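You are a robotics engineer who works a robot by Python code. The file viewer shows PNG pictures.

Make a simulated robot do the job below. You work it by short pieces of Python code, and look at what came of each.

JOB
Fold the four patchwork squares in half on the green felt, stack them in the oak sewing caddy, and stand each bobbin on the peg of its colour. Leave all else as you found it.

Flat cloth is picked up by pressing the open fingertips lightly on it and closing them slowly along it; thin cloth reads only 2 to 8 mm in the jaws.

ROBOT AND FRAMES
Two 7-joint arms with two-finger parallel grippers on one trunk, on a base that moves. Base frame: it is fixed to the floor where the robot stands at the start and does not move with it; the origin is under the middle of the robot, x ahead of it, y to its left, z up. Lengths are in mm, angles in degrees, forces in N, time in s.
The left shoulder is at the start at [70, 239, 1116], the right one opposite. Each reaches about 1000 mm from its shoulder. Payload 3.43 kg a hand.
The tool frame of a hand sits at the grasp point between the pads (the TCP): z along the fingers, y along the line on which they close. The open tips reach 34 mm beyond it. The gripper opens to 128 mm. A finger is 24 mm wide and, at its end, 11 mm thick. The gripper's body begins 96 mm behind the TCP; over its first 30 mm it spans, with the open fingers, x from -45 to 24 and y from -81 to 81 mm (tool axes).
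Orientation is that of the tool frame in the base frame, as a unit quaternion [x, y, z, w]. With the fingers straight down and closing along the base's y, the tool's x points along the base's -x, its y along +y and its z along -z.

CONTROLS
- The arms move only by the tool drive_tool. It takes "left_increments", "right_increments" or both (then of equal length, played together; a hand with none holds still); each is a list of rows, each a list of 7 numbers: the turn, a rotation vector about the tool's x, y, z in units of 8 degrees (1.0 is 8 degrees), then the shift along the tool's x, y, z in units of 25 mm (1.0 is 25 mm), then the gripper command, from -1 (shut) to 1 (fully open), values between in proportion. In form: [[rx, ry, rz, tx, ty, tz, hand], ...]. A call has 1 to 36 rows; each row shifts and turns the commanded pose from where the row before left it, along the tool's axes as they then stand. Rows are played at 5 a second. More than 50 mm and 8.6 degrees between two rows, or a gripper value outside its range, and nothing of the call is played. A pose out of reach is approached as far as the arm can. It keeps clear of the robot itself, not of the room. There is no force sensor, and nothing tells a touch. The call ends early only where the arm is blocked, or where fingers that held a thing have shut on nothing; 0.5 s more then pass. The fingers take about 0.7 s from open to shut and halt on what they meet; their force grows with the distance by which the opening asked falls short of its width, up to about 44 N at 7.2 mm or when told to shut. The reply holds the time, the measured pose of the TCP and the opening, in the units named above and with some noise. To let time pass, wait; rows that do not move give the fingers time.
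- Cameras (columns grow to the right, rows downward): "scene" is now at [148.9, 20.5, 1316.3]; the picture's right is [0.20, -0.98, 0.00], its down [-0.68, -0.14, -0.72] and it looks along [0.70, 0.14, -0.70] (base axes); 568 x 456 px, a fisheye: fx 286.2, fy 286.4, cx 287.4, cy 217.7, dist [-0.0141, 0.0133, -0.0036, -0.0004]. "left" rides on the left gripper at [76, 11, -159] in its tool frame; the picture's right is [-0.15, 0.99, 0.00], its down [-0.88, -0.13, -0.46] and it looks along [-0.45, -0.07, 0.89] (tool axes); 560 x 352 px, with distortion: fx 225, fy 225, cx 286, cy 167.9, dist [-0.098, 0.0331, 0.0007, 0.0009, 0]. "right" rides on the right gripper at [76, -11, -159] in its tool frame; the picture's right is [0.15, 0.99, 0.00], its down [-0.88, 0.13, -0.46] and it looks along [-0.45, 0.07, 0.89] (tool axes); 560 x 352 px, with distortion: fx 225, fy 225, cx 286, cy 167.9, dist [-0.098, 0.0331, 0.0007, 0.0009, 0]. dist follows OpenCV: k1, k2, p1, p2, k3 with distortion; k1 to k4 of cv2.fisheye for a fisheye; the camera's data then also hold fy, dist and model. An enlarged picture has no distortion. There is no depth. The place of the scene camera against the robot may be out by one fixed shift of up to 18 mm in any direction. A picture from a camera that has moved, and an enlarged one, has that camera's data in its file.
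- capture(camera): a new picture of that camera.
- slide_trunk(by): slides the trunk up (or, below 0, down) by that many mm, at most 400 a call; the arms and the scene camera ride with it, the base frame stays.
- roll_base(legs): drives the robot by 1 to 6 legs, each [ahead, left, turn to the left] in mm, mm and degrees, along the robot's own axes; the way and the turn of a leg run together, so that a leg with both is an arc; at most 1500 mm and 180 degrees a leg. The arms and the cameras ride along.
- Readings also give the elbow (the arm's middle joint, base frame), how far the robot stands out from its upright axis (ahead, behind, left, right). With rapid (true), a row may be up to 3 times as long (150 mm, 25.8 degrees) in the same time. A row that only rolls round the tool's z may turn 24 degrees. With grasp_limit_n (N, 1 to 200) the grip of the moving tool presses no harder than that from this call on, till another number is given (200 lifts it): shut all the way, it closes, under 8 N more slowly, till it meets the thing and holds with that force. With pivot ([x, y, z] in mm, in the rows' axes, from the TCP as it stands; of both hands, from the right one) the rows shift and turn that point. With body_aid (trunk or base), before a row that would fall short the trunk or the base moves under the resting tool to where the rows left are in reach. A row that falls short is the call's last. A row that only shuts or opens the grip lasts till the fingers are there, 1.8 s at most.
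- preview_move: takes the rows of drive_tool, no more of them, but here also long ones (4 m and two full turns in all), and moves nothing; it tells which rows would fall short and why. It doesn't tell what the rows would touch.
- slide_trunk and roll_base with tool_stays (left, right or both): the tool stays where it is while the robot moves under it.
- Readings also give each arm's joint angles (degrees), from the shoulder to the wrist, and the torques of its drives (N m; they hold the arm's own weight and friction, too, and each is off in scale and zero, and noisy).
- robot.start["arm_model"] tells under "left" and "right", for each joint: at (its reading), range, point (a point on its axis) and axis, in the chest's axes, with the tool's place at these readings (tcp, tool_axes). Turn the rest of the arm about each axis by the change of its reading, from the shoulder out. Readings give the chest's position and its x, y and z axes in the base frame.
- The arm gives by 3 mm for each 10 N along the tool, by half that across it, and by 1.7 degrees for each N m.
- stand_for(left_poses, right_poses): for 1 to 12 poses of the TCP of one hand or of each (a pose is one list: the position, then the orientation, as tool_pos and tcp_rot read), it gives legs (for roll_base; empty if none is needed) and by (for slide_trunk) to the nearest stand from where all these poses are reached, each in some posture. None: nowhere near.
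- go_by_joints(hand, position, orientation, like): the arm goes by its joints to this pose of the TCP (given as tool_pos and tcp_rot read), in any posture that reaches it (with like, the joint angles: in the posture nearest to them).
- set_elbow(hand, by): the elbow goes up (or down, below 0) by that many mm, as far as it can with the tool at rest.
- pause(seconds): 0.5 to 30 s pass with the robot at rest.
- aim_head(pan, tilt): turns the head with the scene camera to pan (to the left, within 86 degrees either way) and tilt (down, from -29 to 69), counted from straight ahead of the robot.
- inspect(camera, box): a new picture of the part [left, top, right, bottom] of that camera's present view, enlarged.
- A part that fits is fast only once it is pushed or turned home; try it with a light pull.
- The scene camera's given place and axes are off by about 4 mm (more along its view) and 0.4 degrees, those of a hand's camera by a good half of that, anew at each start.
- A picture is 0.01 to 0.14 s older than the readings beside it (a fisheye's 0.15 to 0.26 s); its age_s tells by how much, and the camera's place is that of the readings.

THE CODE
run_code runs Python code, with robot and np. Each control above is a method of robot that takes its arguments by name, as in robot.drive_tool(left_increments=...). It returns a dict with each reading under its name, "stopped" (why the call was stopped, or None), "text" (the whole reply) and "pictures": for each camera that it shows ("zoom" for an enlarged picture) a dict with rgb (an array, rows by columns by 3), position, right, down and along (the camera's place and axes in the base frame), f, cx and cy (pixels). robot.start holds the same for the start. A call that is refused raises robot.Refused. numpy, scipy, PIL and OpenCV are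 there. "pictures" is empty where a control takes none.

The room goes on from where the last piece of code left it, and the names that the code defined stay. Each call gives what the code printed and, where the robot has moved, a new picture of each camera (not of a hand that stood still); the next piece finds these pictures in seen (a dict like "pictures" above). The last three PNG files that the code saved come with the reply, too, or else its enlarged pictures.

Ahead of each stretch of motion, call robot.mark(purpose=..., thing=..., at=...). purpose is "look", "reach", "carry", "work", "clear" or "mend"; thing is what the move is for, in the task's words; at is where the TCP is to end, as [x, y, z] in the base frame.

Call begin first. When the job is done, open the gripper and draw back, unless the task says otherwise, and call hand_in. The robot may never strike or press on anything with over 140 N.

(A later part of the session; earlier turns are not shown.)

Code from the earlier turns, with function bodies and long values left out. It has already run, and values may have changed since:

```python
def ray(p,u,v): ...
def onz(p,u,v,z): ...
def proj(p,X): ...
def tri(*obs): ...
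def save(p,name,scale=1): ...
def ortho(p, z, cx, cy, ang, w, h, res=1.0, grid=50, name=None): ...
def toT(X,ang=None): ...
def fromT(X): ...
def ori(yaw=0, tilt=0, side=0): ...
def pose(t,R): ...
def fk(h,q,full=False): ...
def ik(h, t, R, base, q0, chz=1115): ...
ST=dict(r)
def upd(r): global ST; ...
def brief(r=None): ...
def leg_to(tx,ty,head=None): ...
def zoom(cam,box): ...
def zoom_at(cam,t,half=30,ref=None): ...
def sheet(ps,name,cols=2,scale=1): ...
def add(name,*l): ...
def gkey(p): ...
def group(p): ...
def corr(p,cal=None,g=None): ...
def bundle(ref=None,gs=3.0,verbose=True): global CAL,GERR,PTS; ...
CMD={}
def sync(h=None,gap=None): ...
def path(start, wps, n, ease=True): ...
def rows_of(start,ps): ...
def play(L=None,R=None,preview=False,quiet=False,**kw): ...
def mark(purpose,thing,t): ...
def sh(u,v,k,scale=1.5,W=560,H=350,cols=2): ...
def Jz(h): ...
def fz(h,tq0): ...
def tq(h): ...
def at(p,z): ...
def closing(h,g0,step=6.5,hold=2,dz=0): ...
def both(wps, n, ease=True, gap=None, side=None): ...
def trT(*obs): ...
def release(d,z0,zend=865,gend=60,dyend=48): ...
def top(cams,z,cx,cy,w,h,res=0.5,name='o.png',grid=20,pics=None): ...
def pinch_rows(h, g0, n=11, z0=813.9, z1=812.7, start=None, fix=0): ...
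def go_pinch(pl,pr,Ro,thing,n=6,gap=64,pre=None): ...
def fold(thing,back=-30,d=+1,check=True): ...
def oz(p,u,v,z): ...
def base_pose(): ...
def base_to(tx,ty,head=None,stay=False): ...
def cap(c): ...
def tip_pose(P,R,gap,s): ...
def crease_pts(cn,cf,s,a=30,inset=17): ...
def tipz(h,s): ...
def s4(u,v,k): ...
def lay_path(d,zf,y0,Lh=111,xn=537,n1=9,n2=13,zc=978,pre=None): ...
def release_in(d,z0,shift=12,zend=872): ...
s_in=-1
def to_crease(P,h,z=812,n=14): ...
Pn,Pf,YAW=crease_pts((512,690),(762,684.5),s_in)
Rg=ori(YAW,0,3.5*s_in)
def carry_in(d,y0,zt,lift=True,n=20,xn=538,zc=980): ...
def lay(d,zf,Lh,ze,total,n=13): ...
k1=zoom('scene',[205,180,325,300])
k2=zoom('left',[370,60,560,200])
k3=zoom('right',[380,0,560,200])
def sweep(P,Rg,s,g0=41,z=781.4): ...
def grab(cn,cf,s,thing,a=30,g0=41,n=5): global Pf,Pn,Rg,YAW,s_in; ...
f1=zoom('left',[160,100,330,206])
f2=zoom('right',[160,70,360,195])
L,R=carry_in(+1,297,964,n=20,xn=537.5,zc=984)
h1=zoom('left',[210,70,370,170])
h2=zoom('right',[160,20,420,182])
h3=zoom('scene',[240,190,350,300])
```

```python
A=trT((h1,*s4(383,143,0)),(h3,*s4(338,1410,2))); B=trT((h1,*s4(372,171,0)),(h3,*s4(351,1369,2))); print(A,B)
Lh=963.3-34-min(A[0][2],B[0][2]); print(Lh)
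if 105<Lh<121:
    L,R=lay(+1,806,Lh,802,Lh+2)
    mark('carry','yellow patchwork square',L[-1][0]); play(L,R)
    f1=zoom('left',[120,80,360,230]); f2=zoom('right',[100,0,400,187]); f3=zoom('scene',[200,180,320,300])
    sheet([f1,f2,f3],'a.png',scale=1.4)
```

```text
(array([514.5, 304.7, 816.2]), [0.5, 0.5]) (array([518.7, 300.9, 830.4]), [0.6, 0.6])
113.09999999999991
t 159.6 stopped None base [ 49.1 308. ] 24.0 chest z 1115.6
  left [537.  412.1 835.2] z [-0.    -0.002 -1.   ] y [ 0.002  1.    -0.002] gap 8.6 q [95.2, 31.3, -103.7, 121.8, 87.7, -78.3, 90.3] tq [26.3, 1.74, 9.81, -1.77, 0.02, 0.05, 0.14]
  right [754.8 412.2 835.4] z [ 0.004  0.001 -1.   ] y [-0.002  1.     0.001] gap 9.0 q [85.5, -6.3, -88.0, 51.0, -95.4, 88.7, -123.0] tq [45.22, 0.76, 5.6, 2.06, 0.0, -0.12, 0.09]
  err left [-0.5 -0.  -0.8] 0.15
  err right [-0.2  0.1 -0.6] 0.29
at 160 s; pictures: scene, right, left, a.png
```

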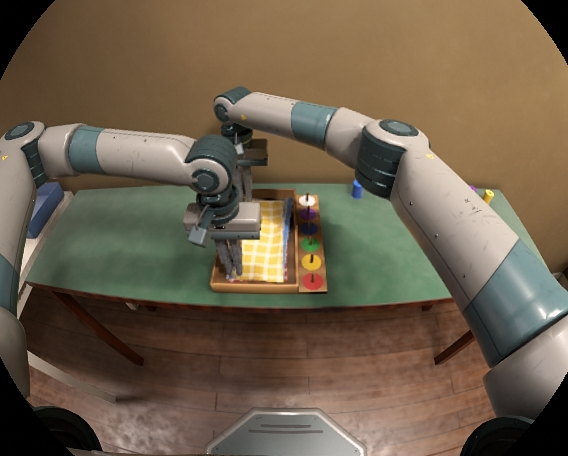

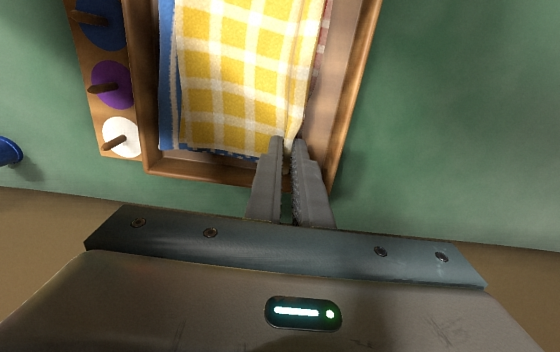

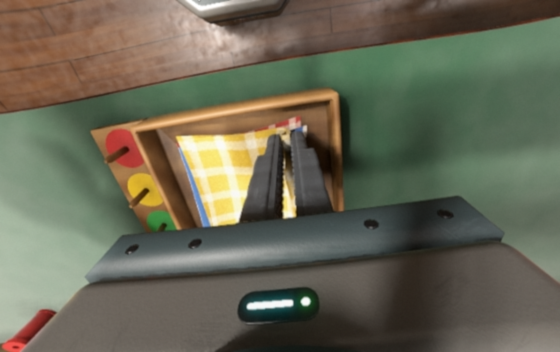

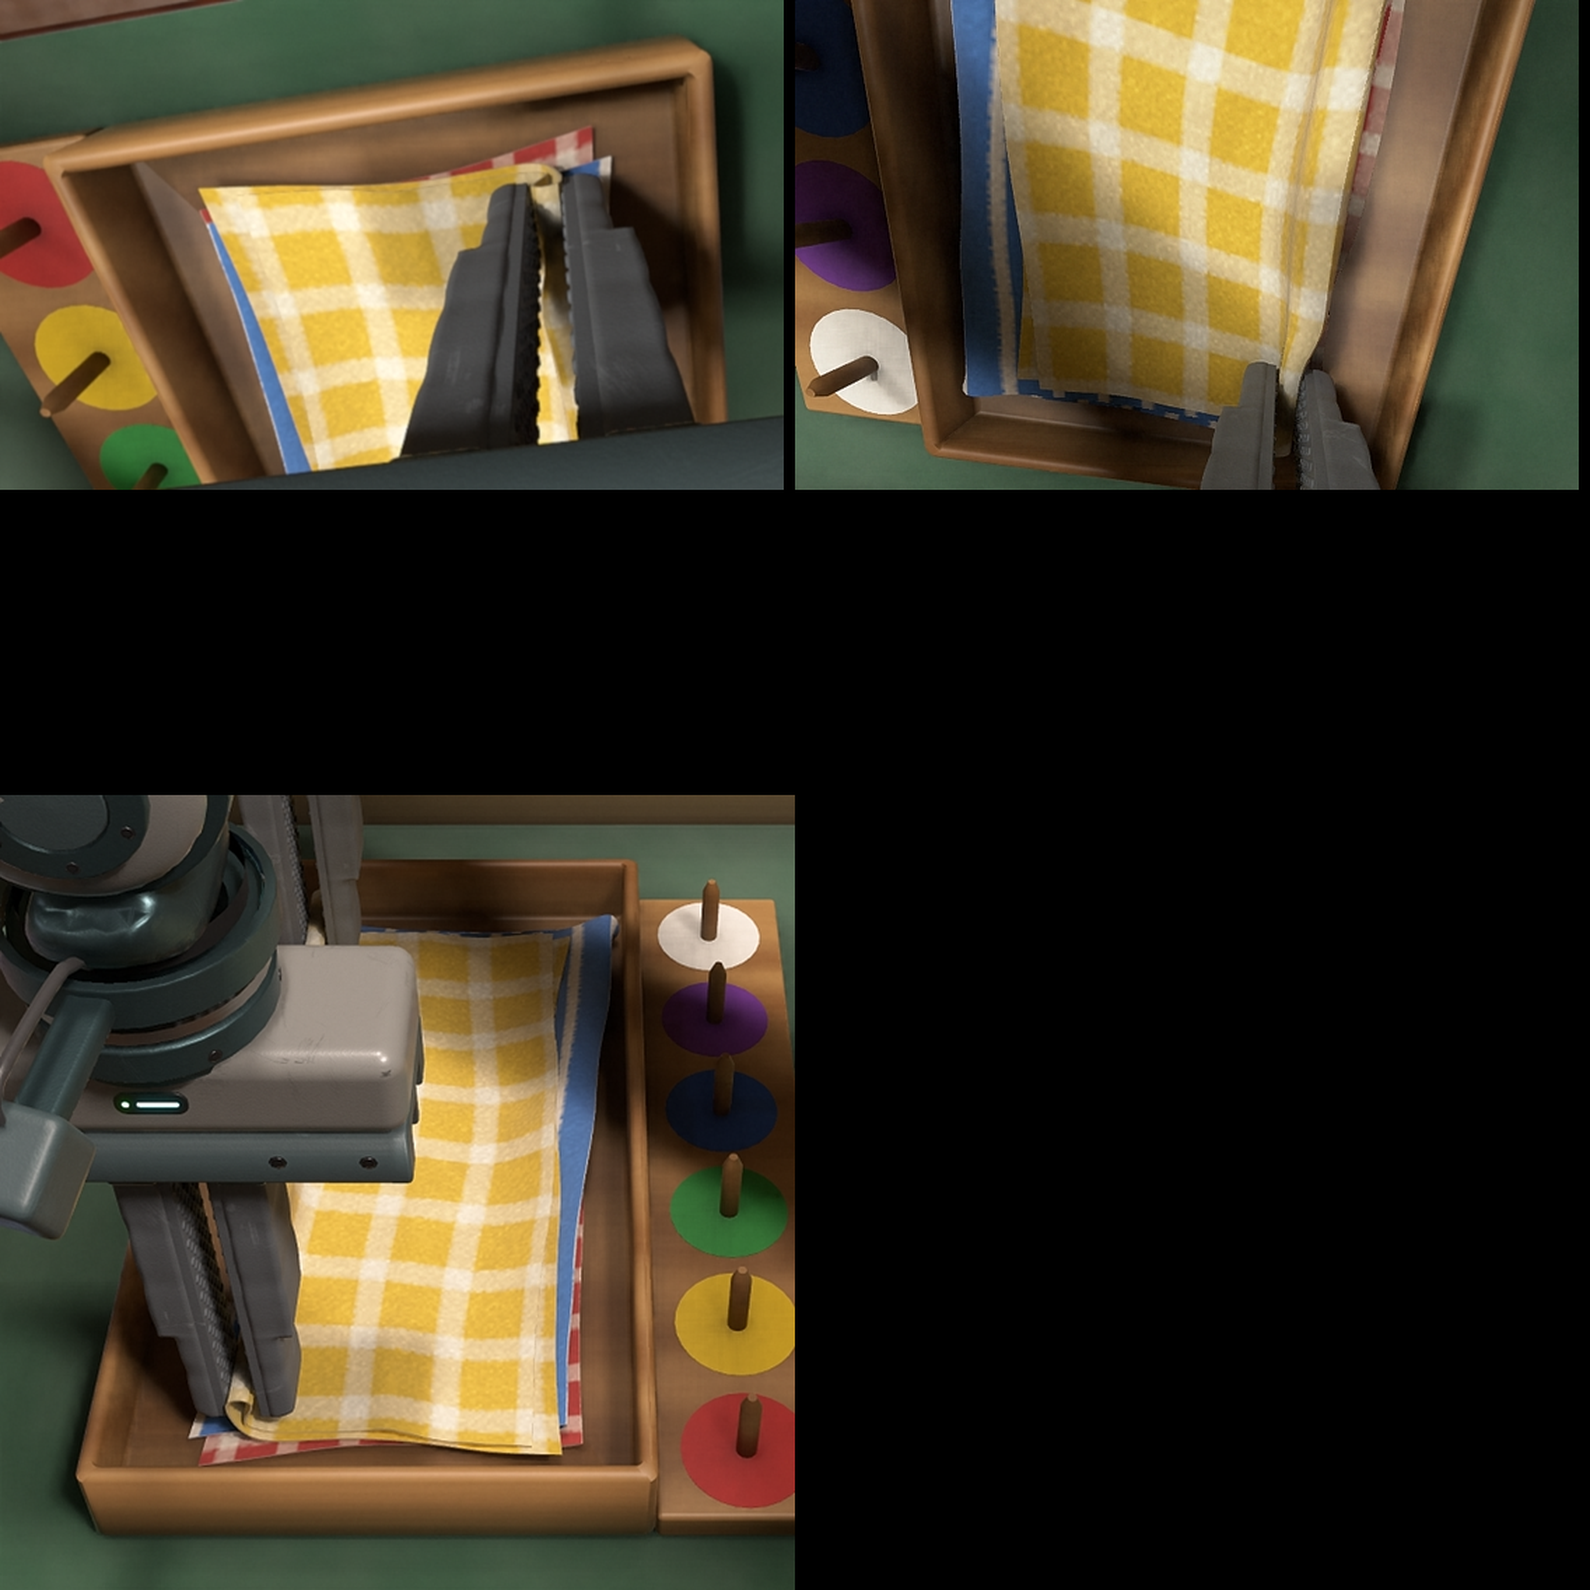

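```python
def release_in(d,z0,shift=12,zend=872,gend=41):
    out=[]
    for h in('left','right'):
        t,R,g=CMD[h]
        pts=[(1,0,18),(4,0,25),(0.7*shift,3,26),(shift,9,26),(shift,18,26),(shift,29,30),(shift-3,zend-z0,gend)]
        out.append([(np.array([t[0],t[1]+d*dy,z0+dz]),R,float(gg)) for dy,dz,gg in pts])
    return out
L,R=release_in(+1,836,shift=11,zend=882)
mark('clear','yellow patchwork square',L[-1][0]); play(L,R)
f1=zoom('left',[120,80,360,230]); f2=zoom('right',[120,20,380,182]); f3=zoom('scene',[200,180,320,300])
sheet([f1,f2,f3],'a.png',scale=1.4)
```

```text
t 161.9 stopped None base [ 49.1 308. ] 24.0 chest z 1116.2
  left [536.9 420.4 881.5] z [-0.001 -0.004 -1.   ] y [ 0.002  1.    -0.004] gap 40.6 q [99.9, 32.9, -101.6, 122.7, 93.5, -80.2, 88.7] tq [24.88, 0.15, 9.71, -1.96, -0.02, 0.04, 0.18]
  right [755.2 419.7 881.1] z [-0.    -0.002 -1.   ] y [-0.002  1.    -0.002] gap 41.0 q [88.9, -7.5, -86.5, 49.5, -93.4, 91.9, -123.3] tq [44.86, 0.75, 5.46, 1.05, -0.04, -0.18, 0.04]
  err left [-0.6  0.3 -0.5] 0.25
  err right [ 0.1 -0.4 -0.9] 0.17
at 162 s; pictures: scene, right, left, a.png
```

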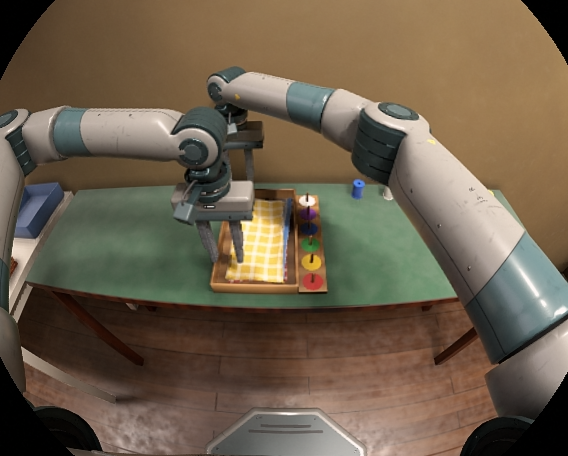

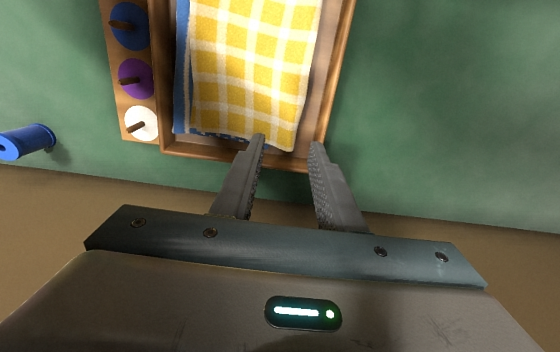

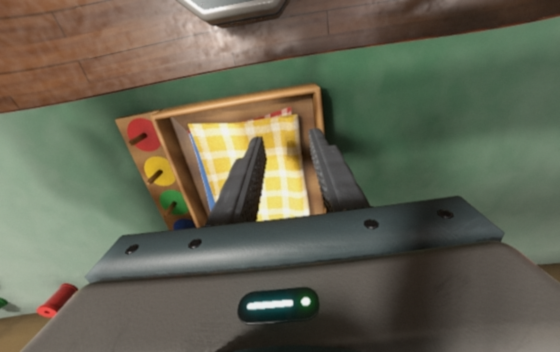

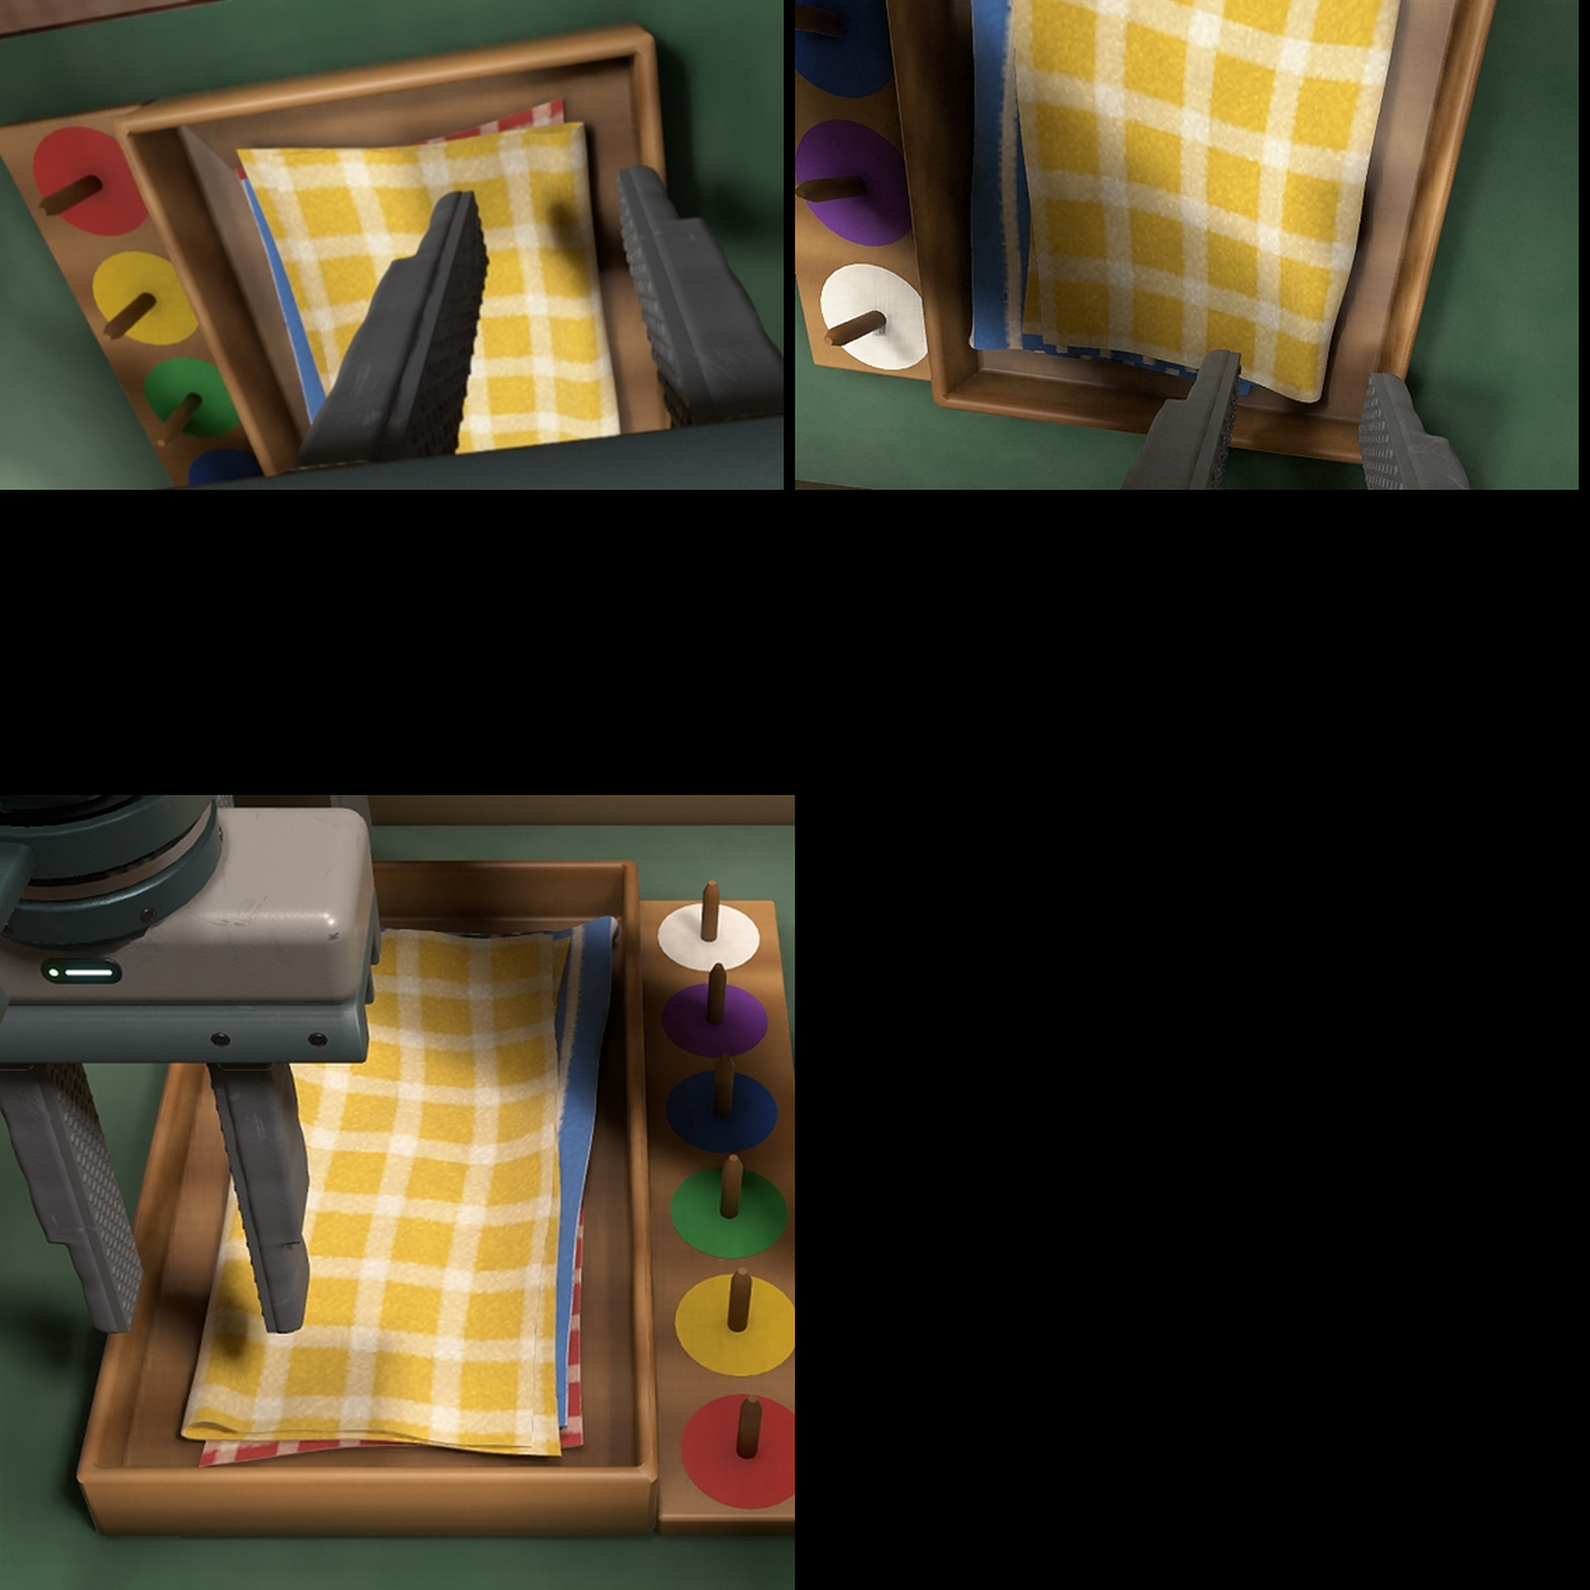

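```python
s_in=-1; G0=41
Pn,Pf,YAW=crease_pts((516,-166),(765,-173),s_in); Rg=ori(YAW,0,3.5*s_in)
mark('reach','pink patchwork square',tip_pose(at(Pn,782),Rg,G0,s_in)[0])
r=base_to(47,40)
L=to_crease(Pn,'left',z=812,n=13); R=to_crease(Pf,'right',z=812,n=13)
play(L,R)
top(['left','right'],789,640,-220,240,320,res=0.4)
```

```text
t 164.0 stopped None base [46.8 38.8] 23.9 chest z 1116.2
  left [534.6 152.  881.1] z [-0.001 -0.006 -1.   ] y [-0.     1.    -0.006] gap 40.6 q [99.8, 32.9, -101.6, 122.6, 93.5, -80.2, 88.7] tq [25.72, 0.72, 10.18, -2.07, 0.01, 0.07, 0.12]
  right [752.7 152.9 881. ] z [-0.    -0.002 -1.   ] y [-0.004  1.    -0.002] gap 41.0 q [88.9, -7.7, -86.5, 49.3, -93.4, 91.9, -123.3] tq [45.36, 1.26, 5.32, 0.96, -0.13, -0.09, 0.02]
t 167.9 stopped None base [46.8 38.3] 23.9 chest z 1114.9
  left [ 530.6 -175.7  843.8] z [-0.001 -0.057 -0.998] y [ 0.028  0.998 -0.057] gap 40.6 q [93.2, -9.4, -98.7, 87.9, 93.0, -77.5, 95.4] tq [27.64, 2.64, 10.62, -1.87, 0.04, 0.2, 0.13]
  right [ 746.1 -181.9  844.6] z [ 0.001 -0.058 -0.998] y [ 0.03   0.998 -0.058] gap 41.0 q [86.3, 31.7, -88.6, 81.1, -95.5, 91.3, -129.0] tq [42.82, 1.28, 7.04, 0.9, -0.08, -0.08, 0.1]
  err left [-0.2 -1.8 -0.9] 0.23
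  err right [-0.7 -1.9 -0.1] 0.29
at 168 s; pictures: scene, right, left, o.png
```

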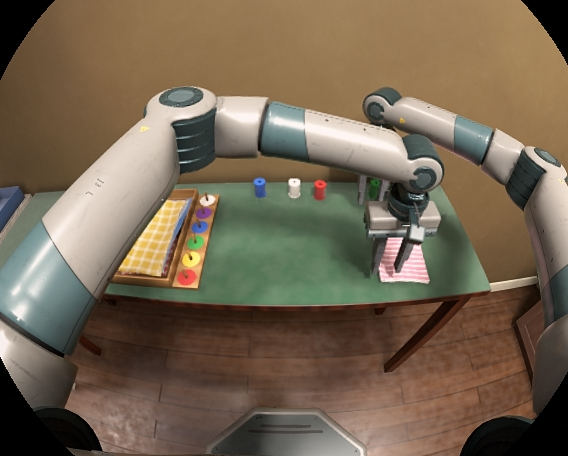

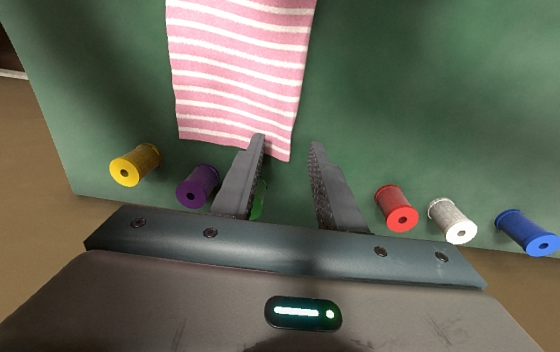

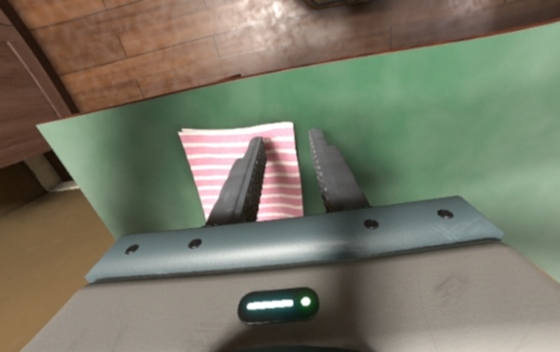

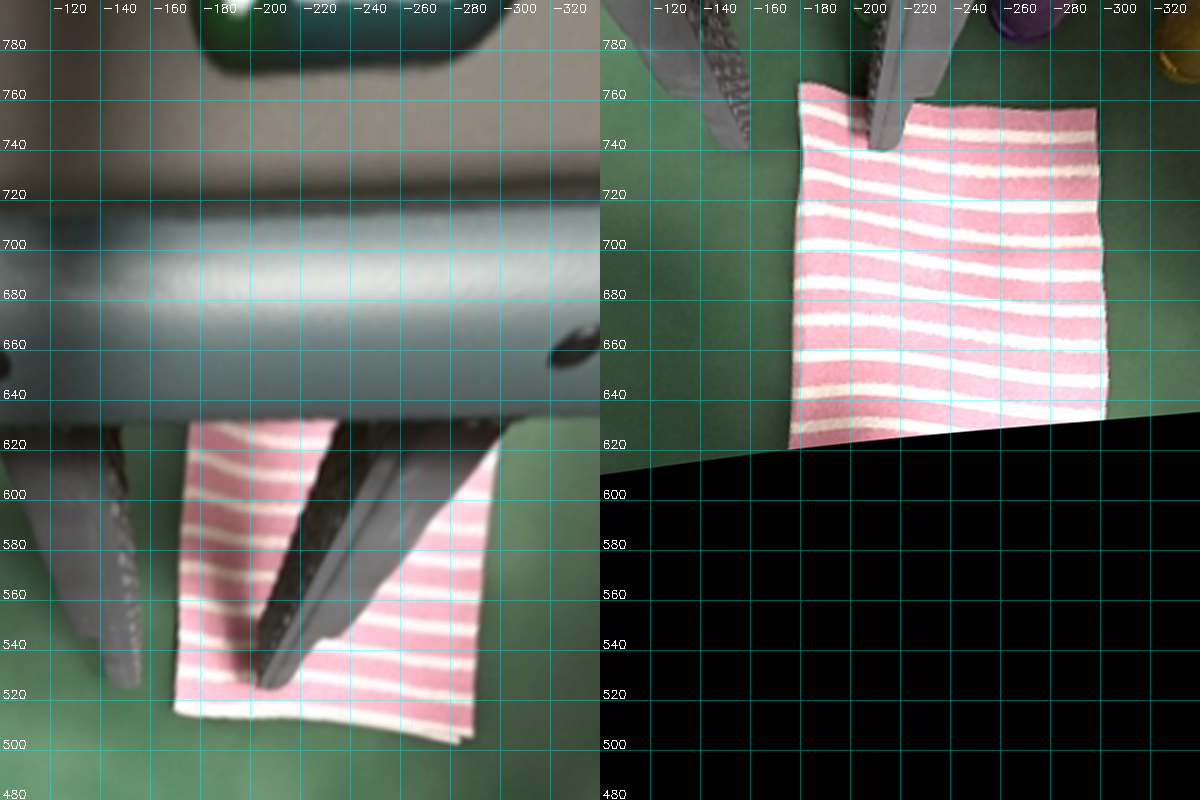

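```python
sync()
grab((515,-169.5),(767,-179.5),-1,'pink patchwork square',n=4)
f1=zoom('left',[160,100,330,206]); f2=zoom('right',[160,70,360,195])
sheet([f1,f2],'a.png',scale=1.3)
```

```text
left inner [ 529.1 -199.9  782.6] outer [ 530.5 -159.4  780.3]
right inner [ 748.6 -209.1  783.1] outer [ 750.1 -168.6  780.6]
t 172.6 stopped None base [48.  36.5] 23.6 chest z 1114.3
  left [ 529.5 -196.3  821.4] z [-0.008 -0.06  -0.998] y [ 0.042  0.997 -0.06 ] gap 2.6 q [91.3, -12.3, -100.1, 83.8, 92.2, -76.2, 93.5] tq [24.07, 2.28, 8.33, -1.43, -0.01, -0.14, 0.22]
  right [ 748.  -204.5  818.6] z [-0.004 -0.061 -0.998] y [ 0.036  0.997 -0.061] gap 8.6 q [84.6, 33.2, -89.5, 79.9, -96.5, 89.3, -131.1] tq [42.47, 2.62, 7.13, 1.83, -0.03, -0.05, 0.09]
  err left [ 0.5 -0.8  2.7] 0.36
  err right [-0.  -0.3 -0.1] 0.21
at 173 s; pictures: scene, right, left, a.png
```

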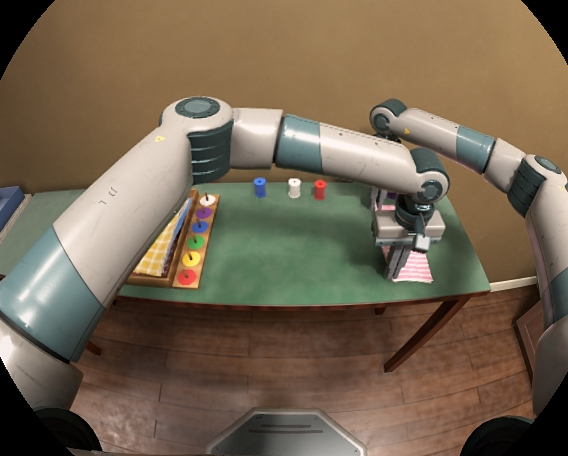

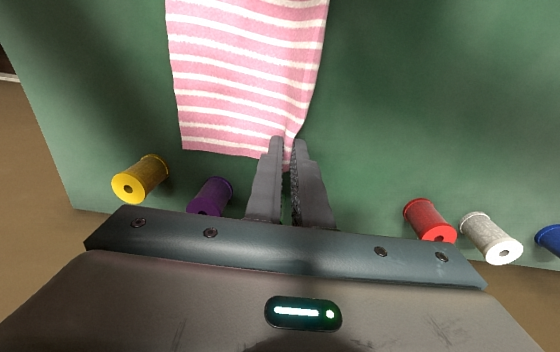

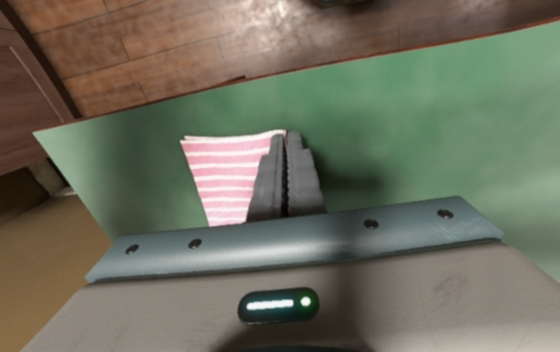

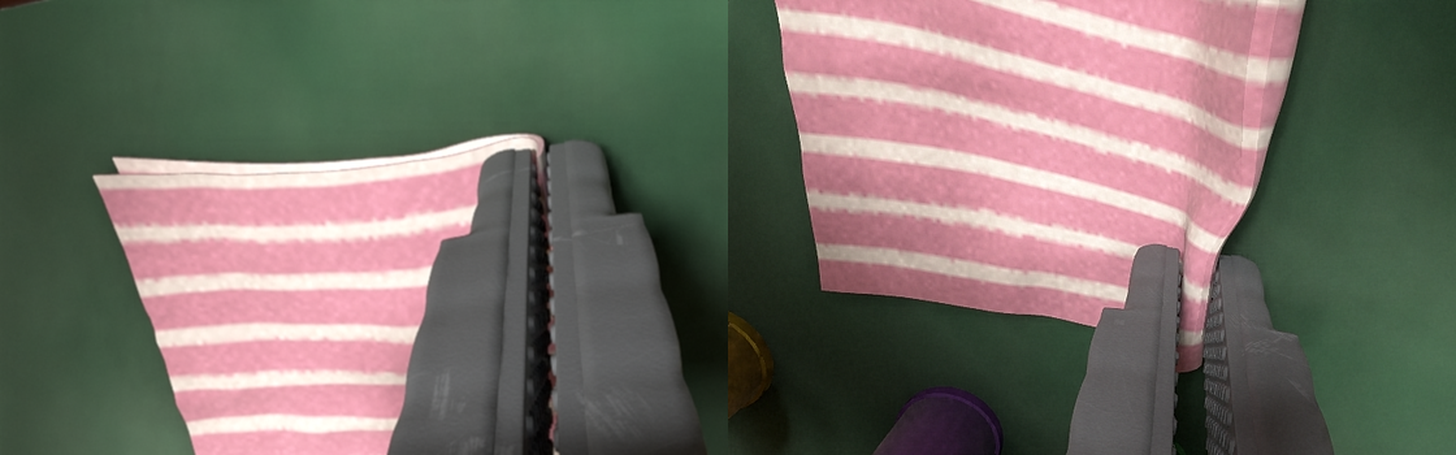

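```python
sp=np.linalg.norm((CMD['left'][0]-CMD['right'][0])[:2]); Rz=ori(0); sq=[]
for h,x in (('left',535),('right',535+sp)):
    t=CMD[h][0]
    sq.append(path(CMD[h],[(t+[0,0,30],),([t[0]+1,t[1]+30,935],Rz),([x,-90,982],),([x,-40,984],)],15))
mark('carry','pink patchwork square',[537.5,411,841]); play(*sq,quiet=True)
print([ST[h+'_finger_gap'] for h in CMD])
if min(ST[h+'_finger_gap'] for h in CMD)>1.2:
    r=base_to(47,305)
h1=zoom('left',[210,70,370,170]); h2=zoom('right',[200,20,460,182]); h3=zoom('scene',[200,170,350,300])
sheet([h1,h2,h3],'a.png',scale=1.4)
```

```text
[2.2, 8.6]
t 178.4 stopped None base [ 45.7 301.4] 24.1 chest z 1115.6
  left [533.5 226.6 983.9] z [-0.002  0.002 -1.   ] y [-0.004  1.     0.002] gap 2.2 q [105.1, 7.6, -90.7, 103.4, 104.6, -87.7, 95.5] tq [27.49, 3.91, 10.63, -3.4, 0.11, -0.07, 0.14]
  right [752.7 226.1 983.7] z [-0.003  0.003 -1.   ] y [-0.     1.     0.003] gap 8.6 q [96.2, 16.4, -83.4, 70.9, -87.2, 99.7, -124.8] tq [43.85, -0.38, 6.81, 0.21, 0.03, -0.25, 0.01]
at 179 s; pictures: scene, right, left, a.png
```

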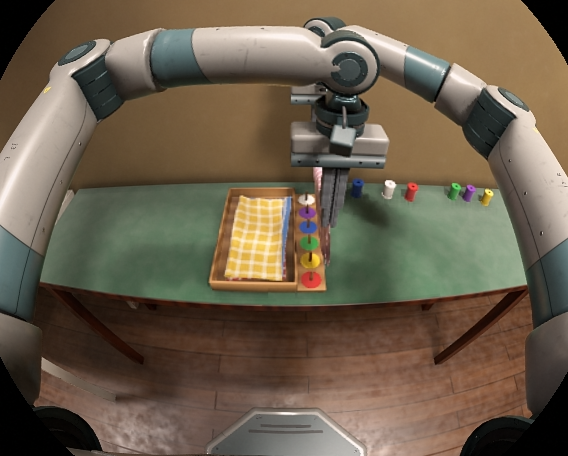

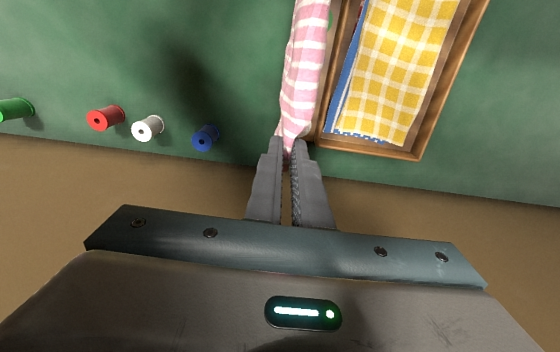

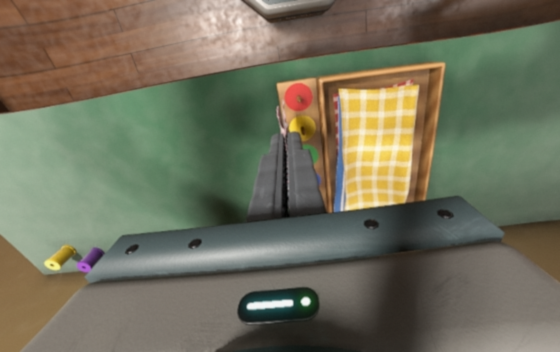

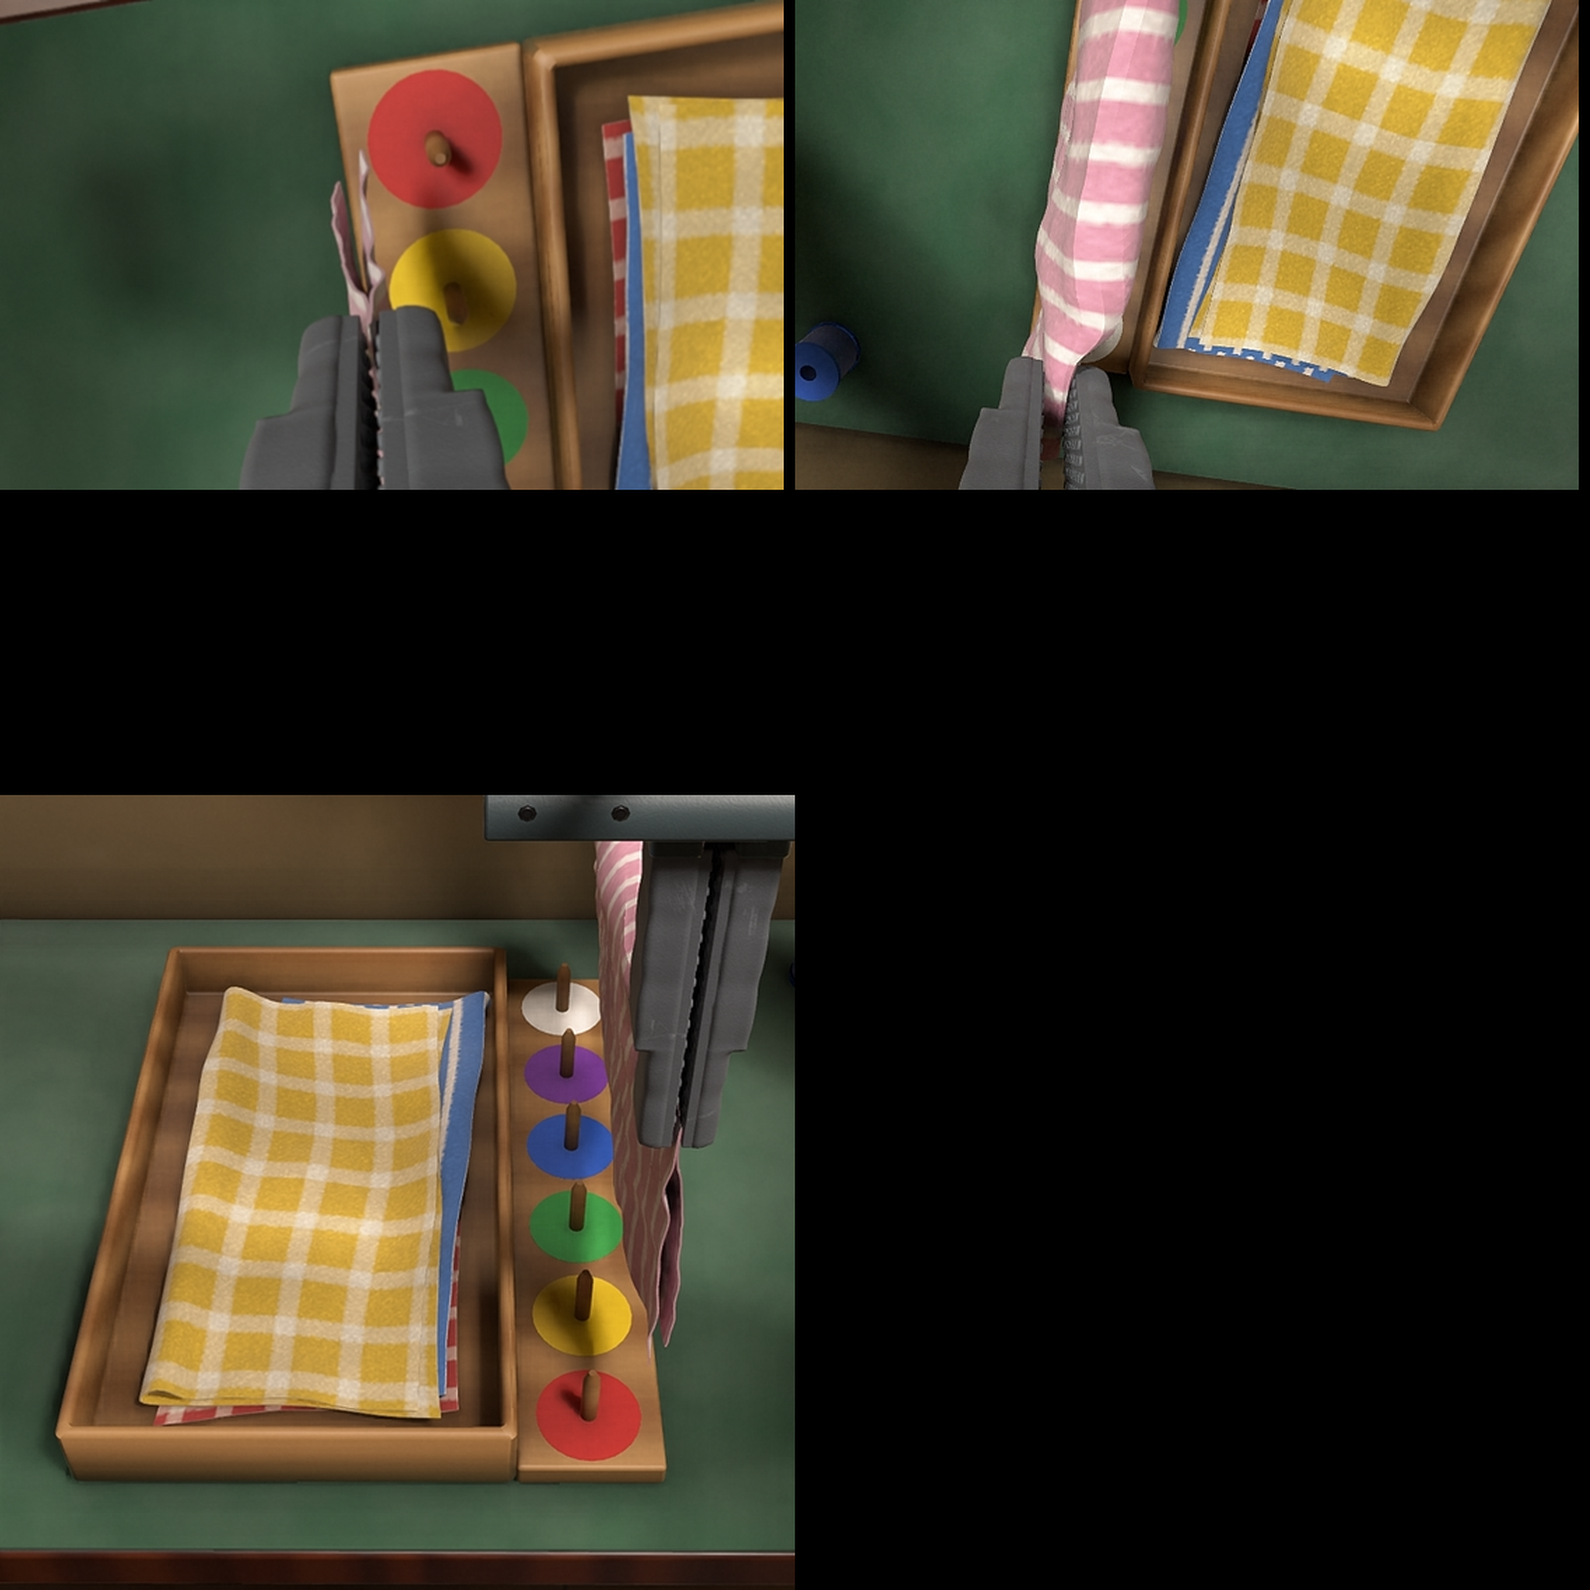

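```python
A=trT((h1,*s4(363,150,0)),(h3,*s4(650,1357,2))); B=trT((h1,*s4(338,181,0)),(h3,*s4(669,1346,2))); print(A,B)
print('yellow far crease',trT((h2,*s4(1388,386,1)),(h3,*s4(228,989,2))),'near free',trT((h1,*s4(628,95,0)),(h3,*s4(441,1418,2))))
print('yellow far free',trT((h2,*s4(1191,333,1)),(h3,*s4(452,1006,2))),'blue far crease',trT((h2,*s4(1155,347,1)),(h3,*s4(487,992,2))))
```

```text
(array([510.2, 231.2, 846. ]), [1.3, 1.3]) (array([518.2, 222.9, 842. ]), [1.2, 1.2])
yellow far crease (array([774.5, 429.5, 800.8]), [0.4, 0.4]) near free (array([514.4, 312.1, 796.8]), [0.4, 0.4])
yellow far free (array([761.5, 310. , 800.4]), [0.8, 0.8]) blue far crease (array([772.2, 291.6, 801. ]), [0.6, 0.6])
at 179 s; pictures: none, as the robot has not moved
```

```python
sp=np.linalg.norm((CMD['left'][0]-CMD['right'][0])[:2]); sq=[]
for h,x in (('left',537),('right',537+sp)):
    sq.append(path(CMD[h],[([x,270,980],Rz),([x,291,966],),([x,295,951],)],7))
mark('carry','pink patchwork square',[537,406,842]); play(*sq,quiet=True)
print([toT(ST[h+'_tool_pos']).round(1) for h in CMD])
L,R=lay(+1,802,107,808,111); play(L,R,quiet=True)
print([ST[h+'_finger_gap'] for h in CMD])
g0=zoom('scene',[200,180,320,300])
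L,R=release_in(+1,842,shift=13,zend=890)
mark('clear','pink patchwork square',L[-1][0]); play(L,R)
f1=zoom('left',[120,80,360,230]); f2=zoom('right',[120,20,380,182]); f3=zoom('scene',[200,180,320,300])
sheet([f1,f2,f3,g0],'a.png',scale=1.4)
```

```text
[array([537.1, 295.6, 951. ]), array([755.9, 295.3, 950.1])]
[2.2, 8.6]
t 187.7 stopped None base [ 42.5 302.1] 24.3 chest z 1115.5
  left [536.9 416.1 889.5] z [-0.004 -0.007 -1.   ] y [-0.     1.    -0.007] gap 41.3 q [98.0, 33.0, -97.9, 121.6, 93.9, -83.2, 87.8] tq [25.66, 0.61, 10.59, -2.61, 0.12, -0.04, 0.17]
  right [756.4 416.  889.1] z [ 0.001 -0.006 -1.   ] y [-0.002  1.    -0.006] gap 40.6 q [90.1, -8.0, -87.3, 47.4, -92.1, 92.1, -124.5] tq [44.05, 1.74, 5.18, 0.88, -0.03, -0.19, 0.01]
  err left [-0.1  0.1 -0.5] 0.47
  err right [ 0.2  0.  -0.9] 0.38
at 188 s; pictures: scene, right, left, a.png
```

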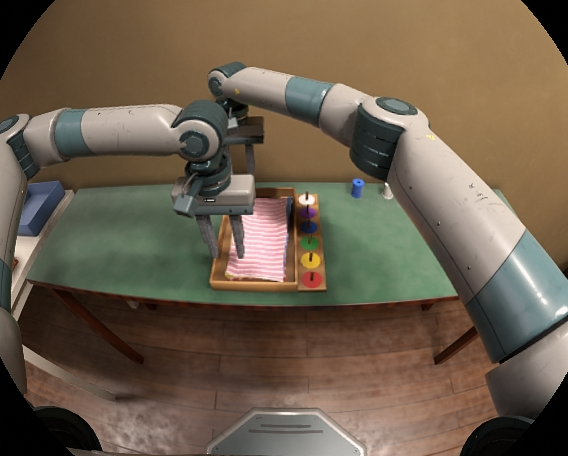

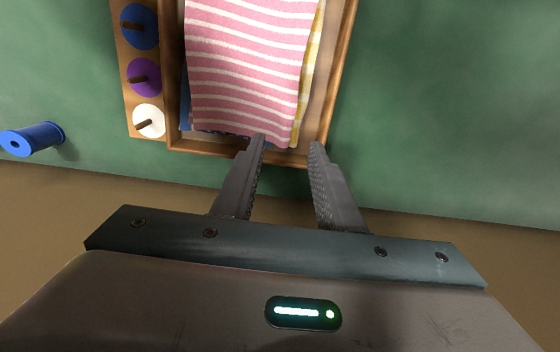

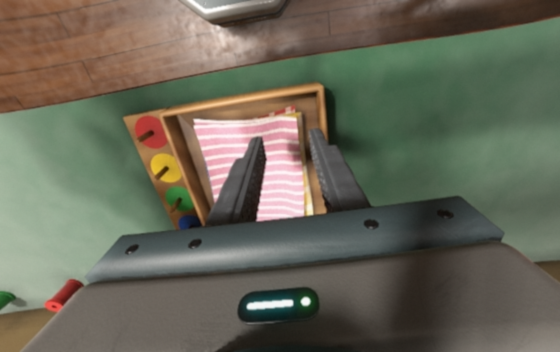

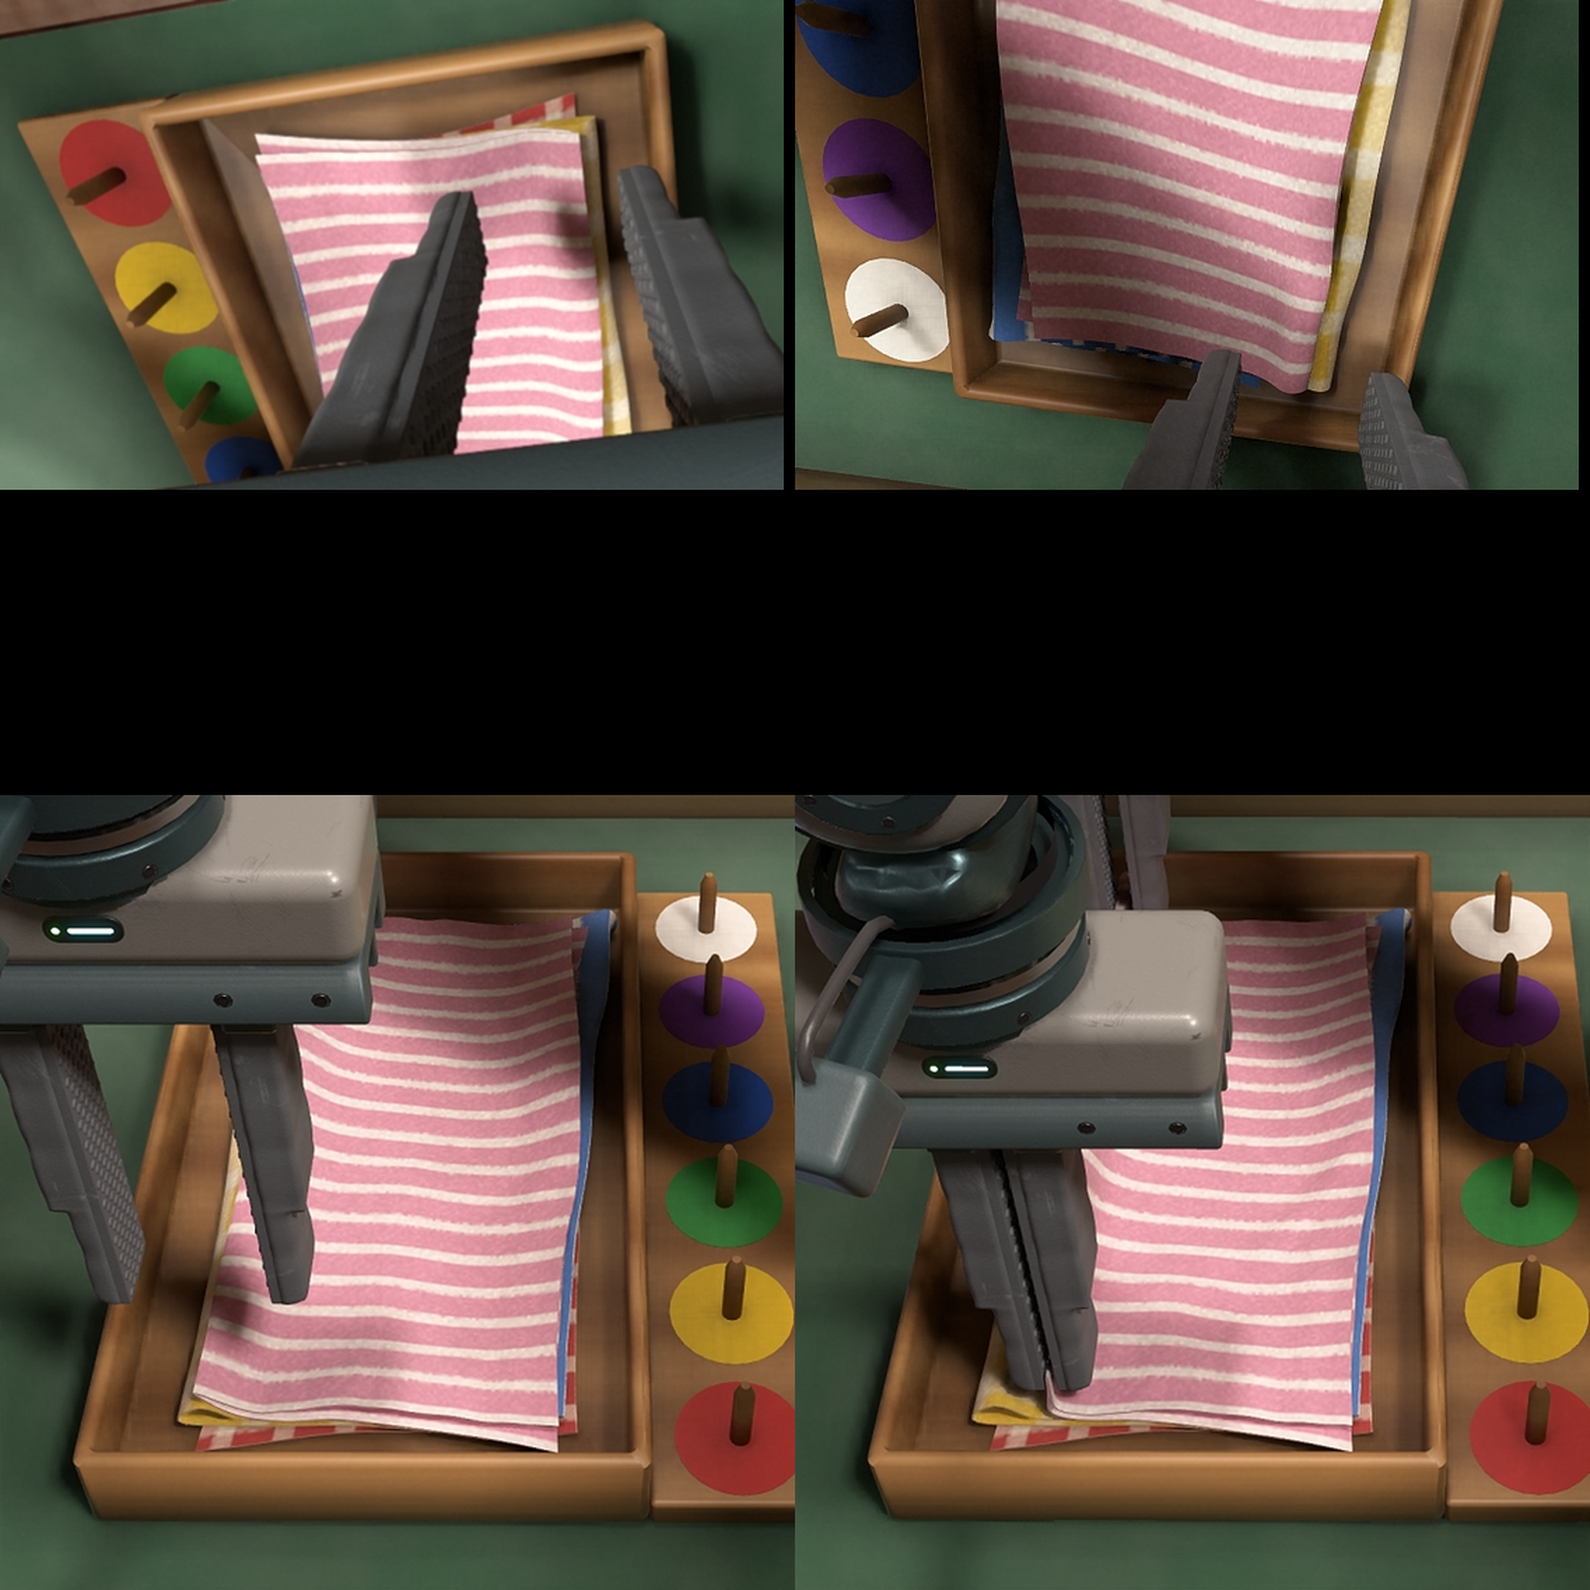

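```python
for z in (805,815,825): print(z,oz(f2,*s4(1298,393,1),z))
print('near crease',trT((f1,*s4(578,134,0)),(f3,*s4(193,1393,2))))
print('near free',trT((f1,*s4(255,155,0)),(f3,*s4(557,1424,2))),trT((f1,*s4(256,134,0)),(f3,*s4(557,1451,2))))
print('far free',trT((f2,*s4(1035,337,1)),(f3,*s4(572,922,2))),trT((f2,*s4(1016,317,1)),(f3,*s4(588,927,2))))
k1=zoom('right',[240,60,350,160]); k2=zoom('scene',[225,190,275,250])
sheet([k1,k2],'a.png',scale=1.4)
```

```text
805 [773.7 418.  805. ]
815 [769.7 417.5 815. ]
825 [765.8 417.  825. ]
near crease (array([524.5, 429.2, 809.4]), [0.6, 0.6])
near free (array([516.6, 311.9, 803.7]), [0.0, 0.0]) (array([510.5, 311.9, 797.3]), [0.0, 0.0])
far free (array([768.7, 308.6, 797.1]), [0.8, 0.8]) (array([760.4, 302.3, 801.1]), [0.1, 0.1])
at 188 s; pictures: a.png
```

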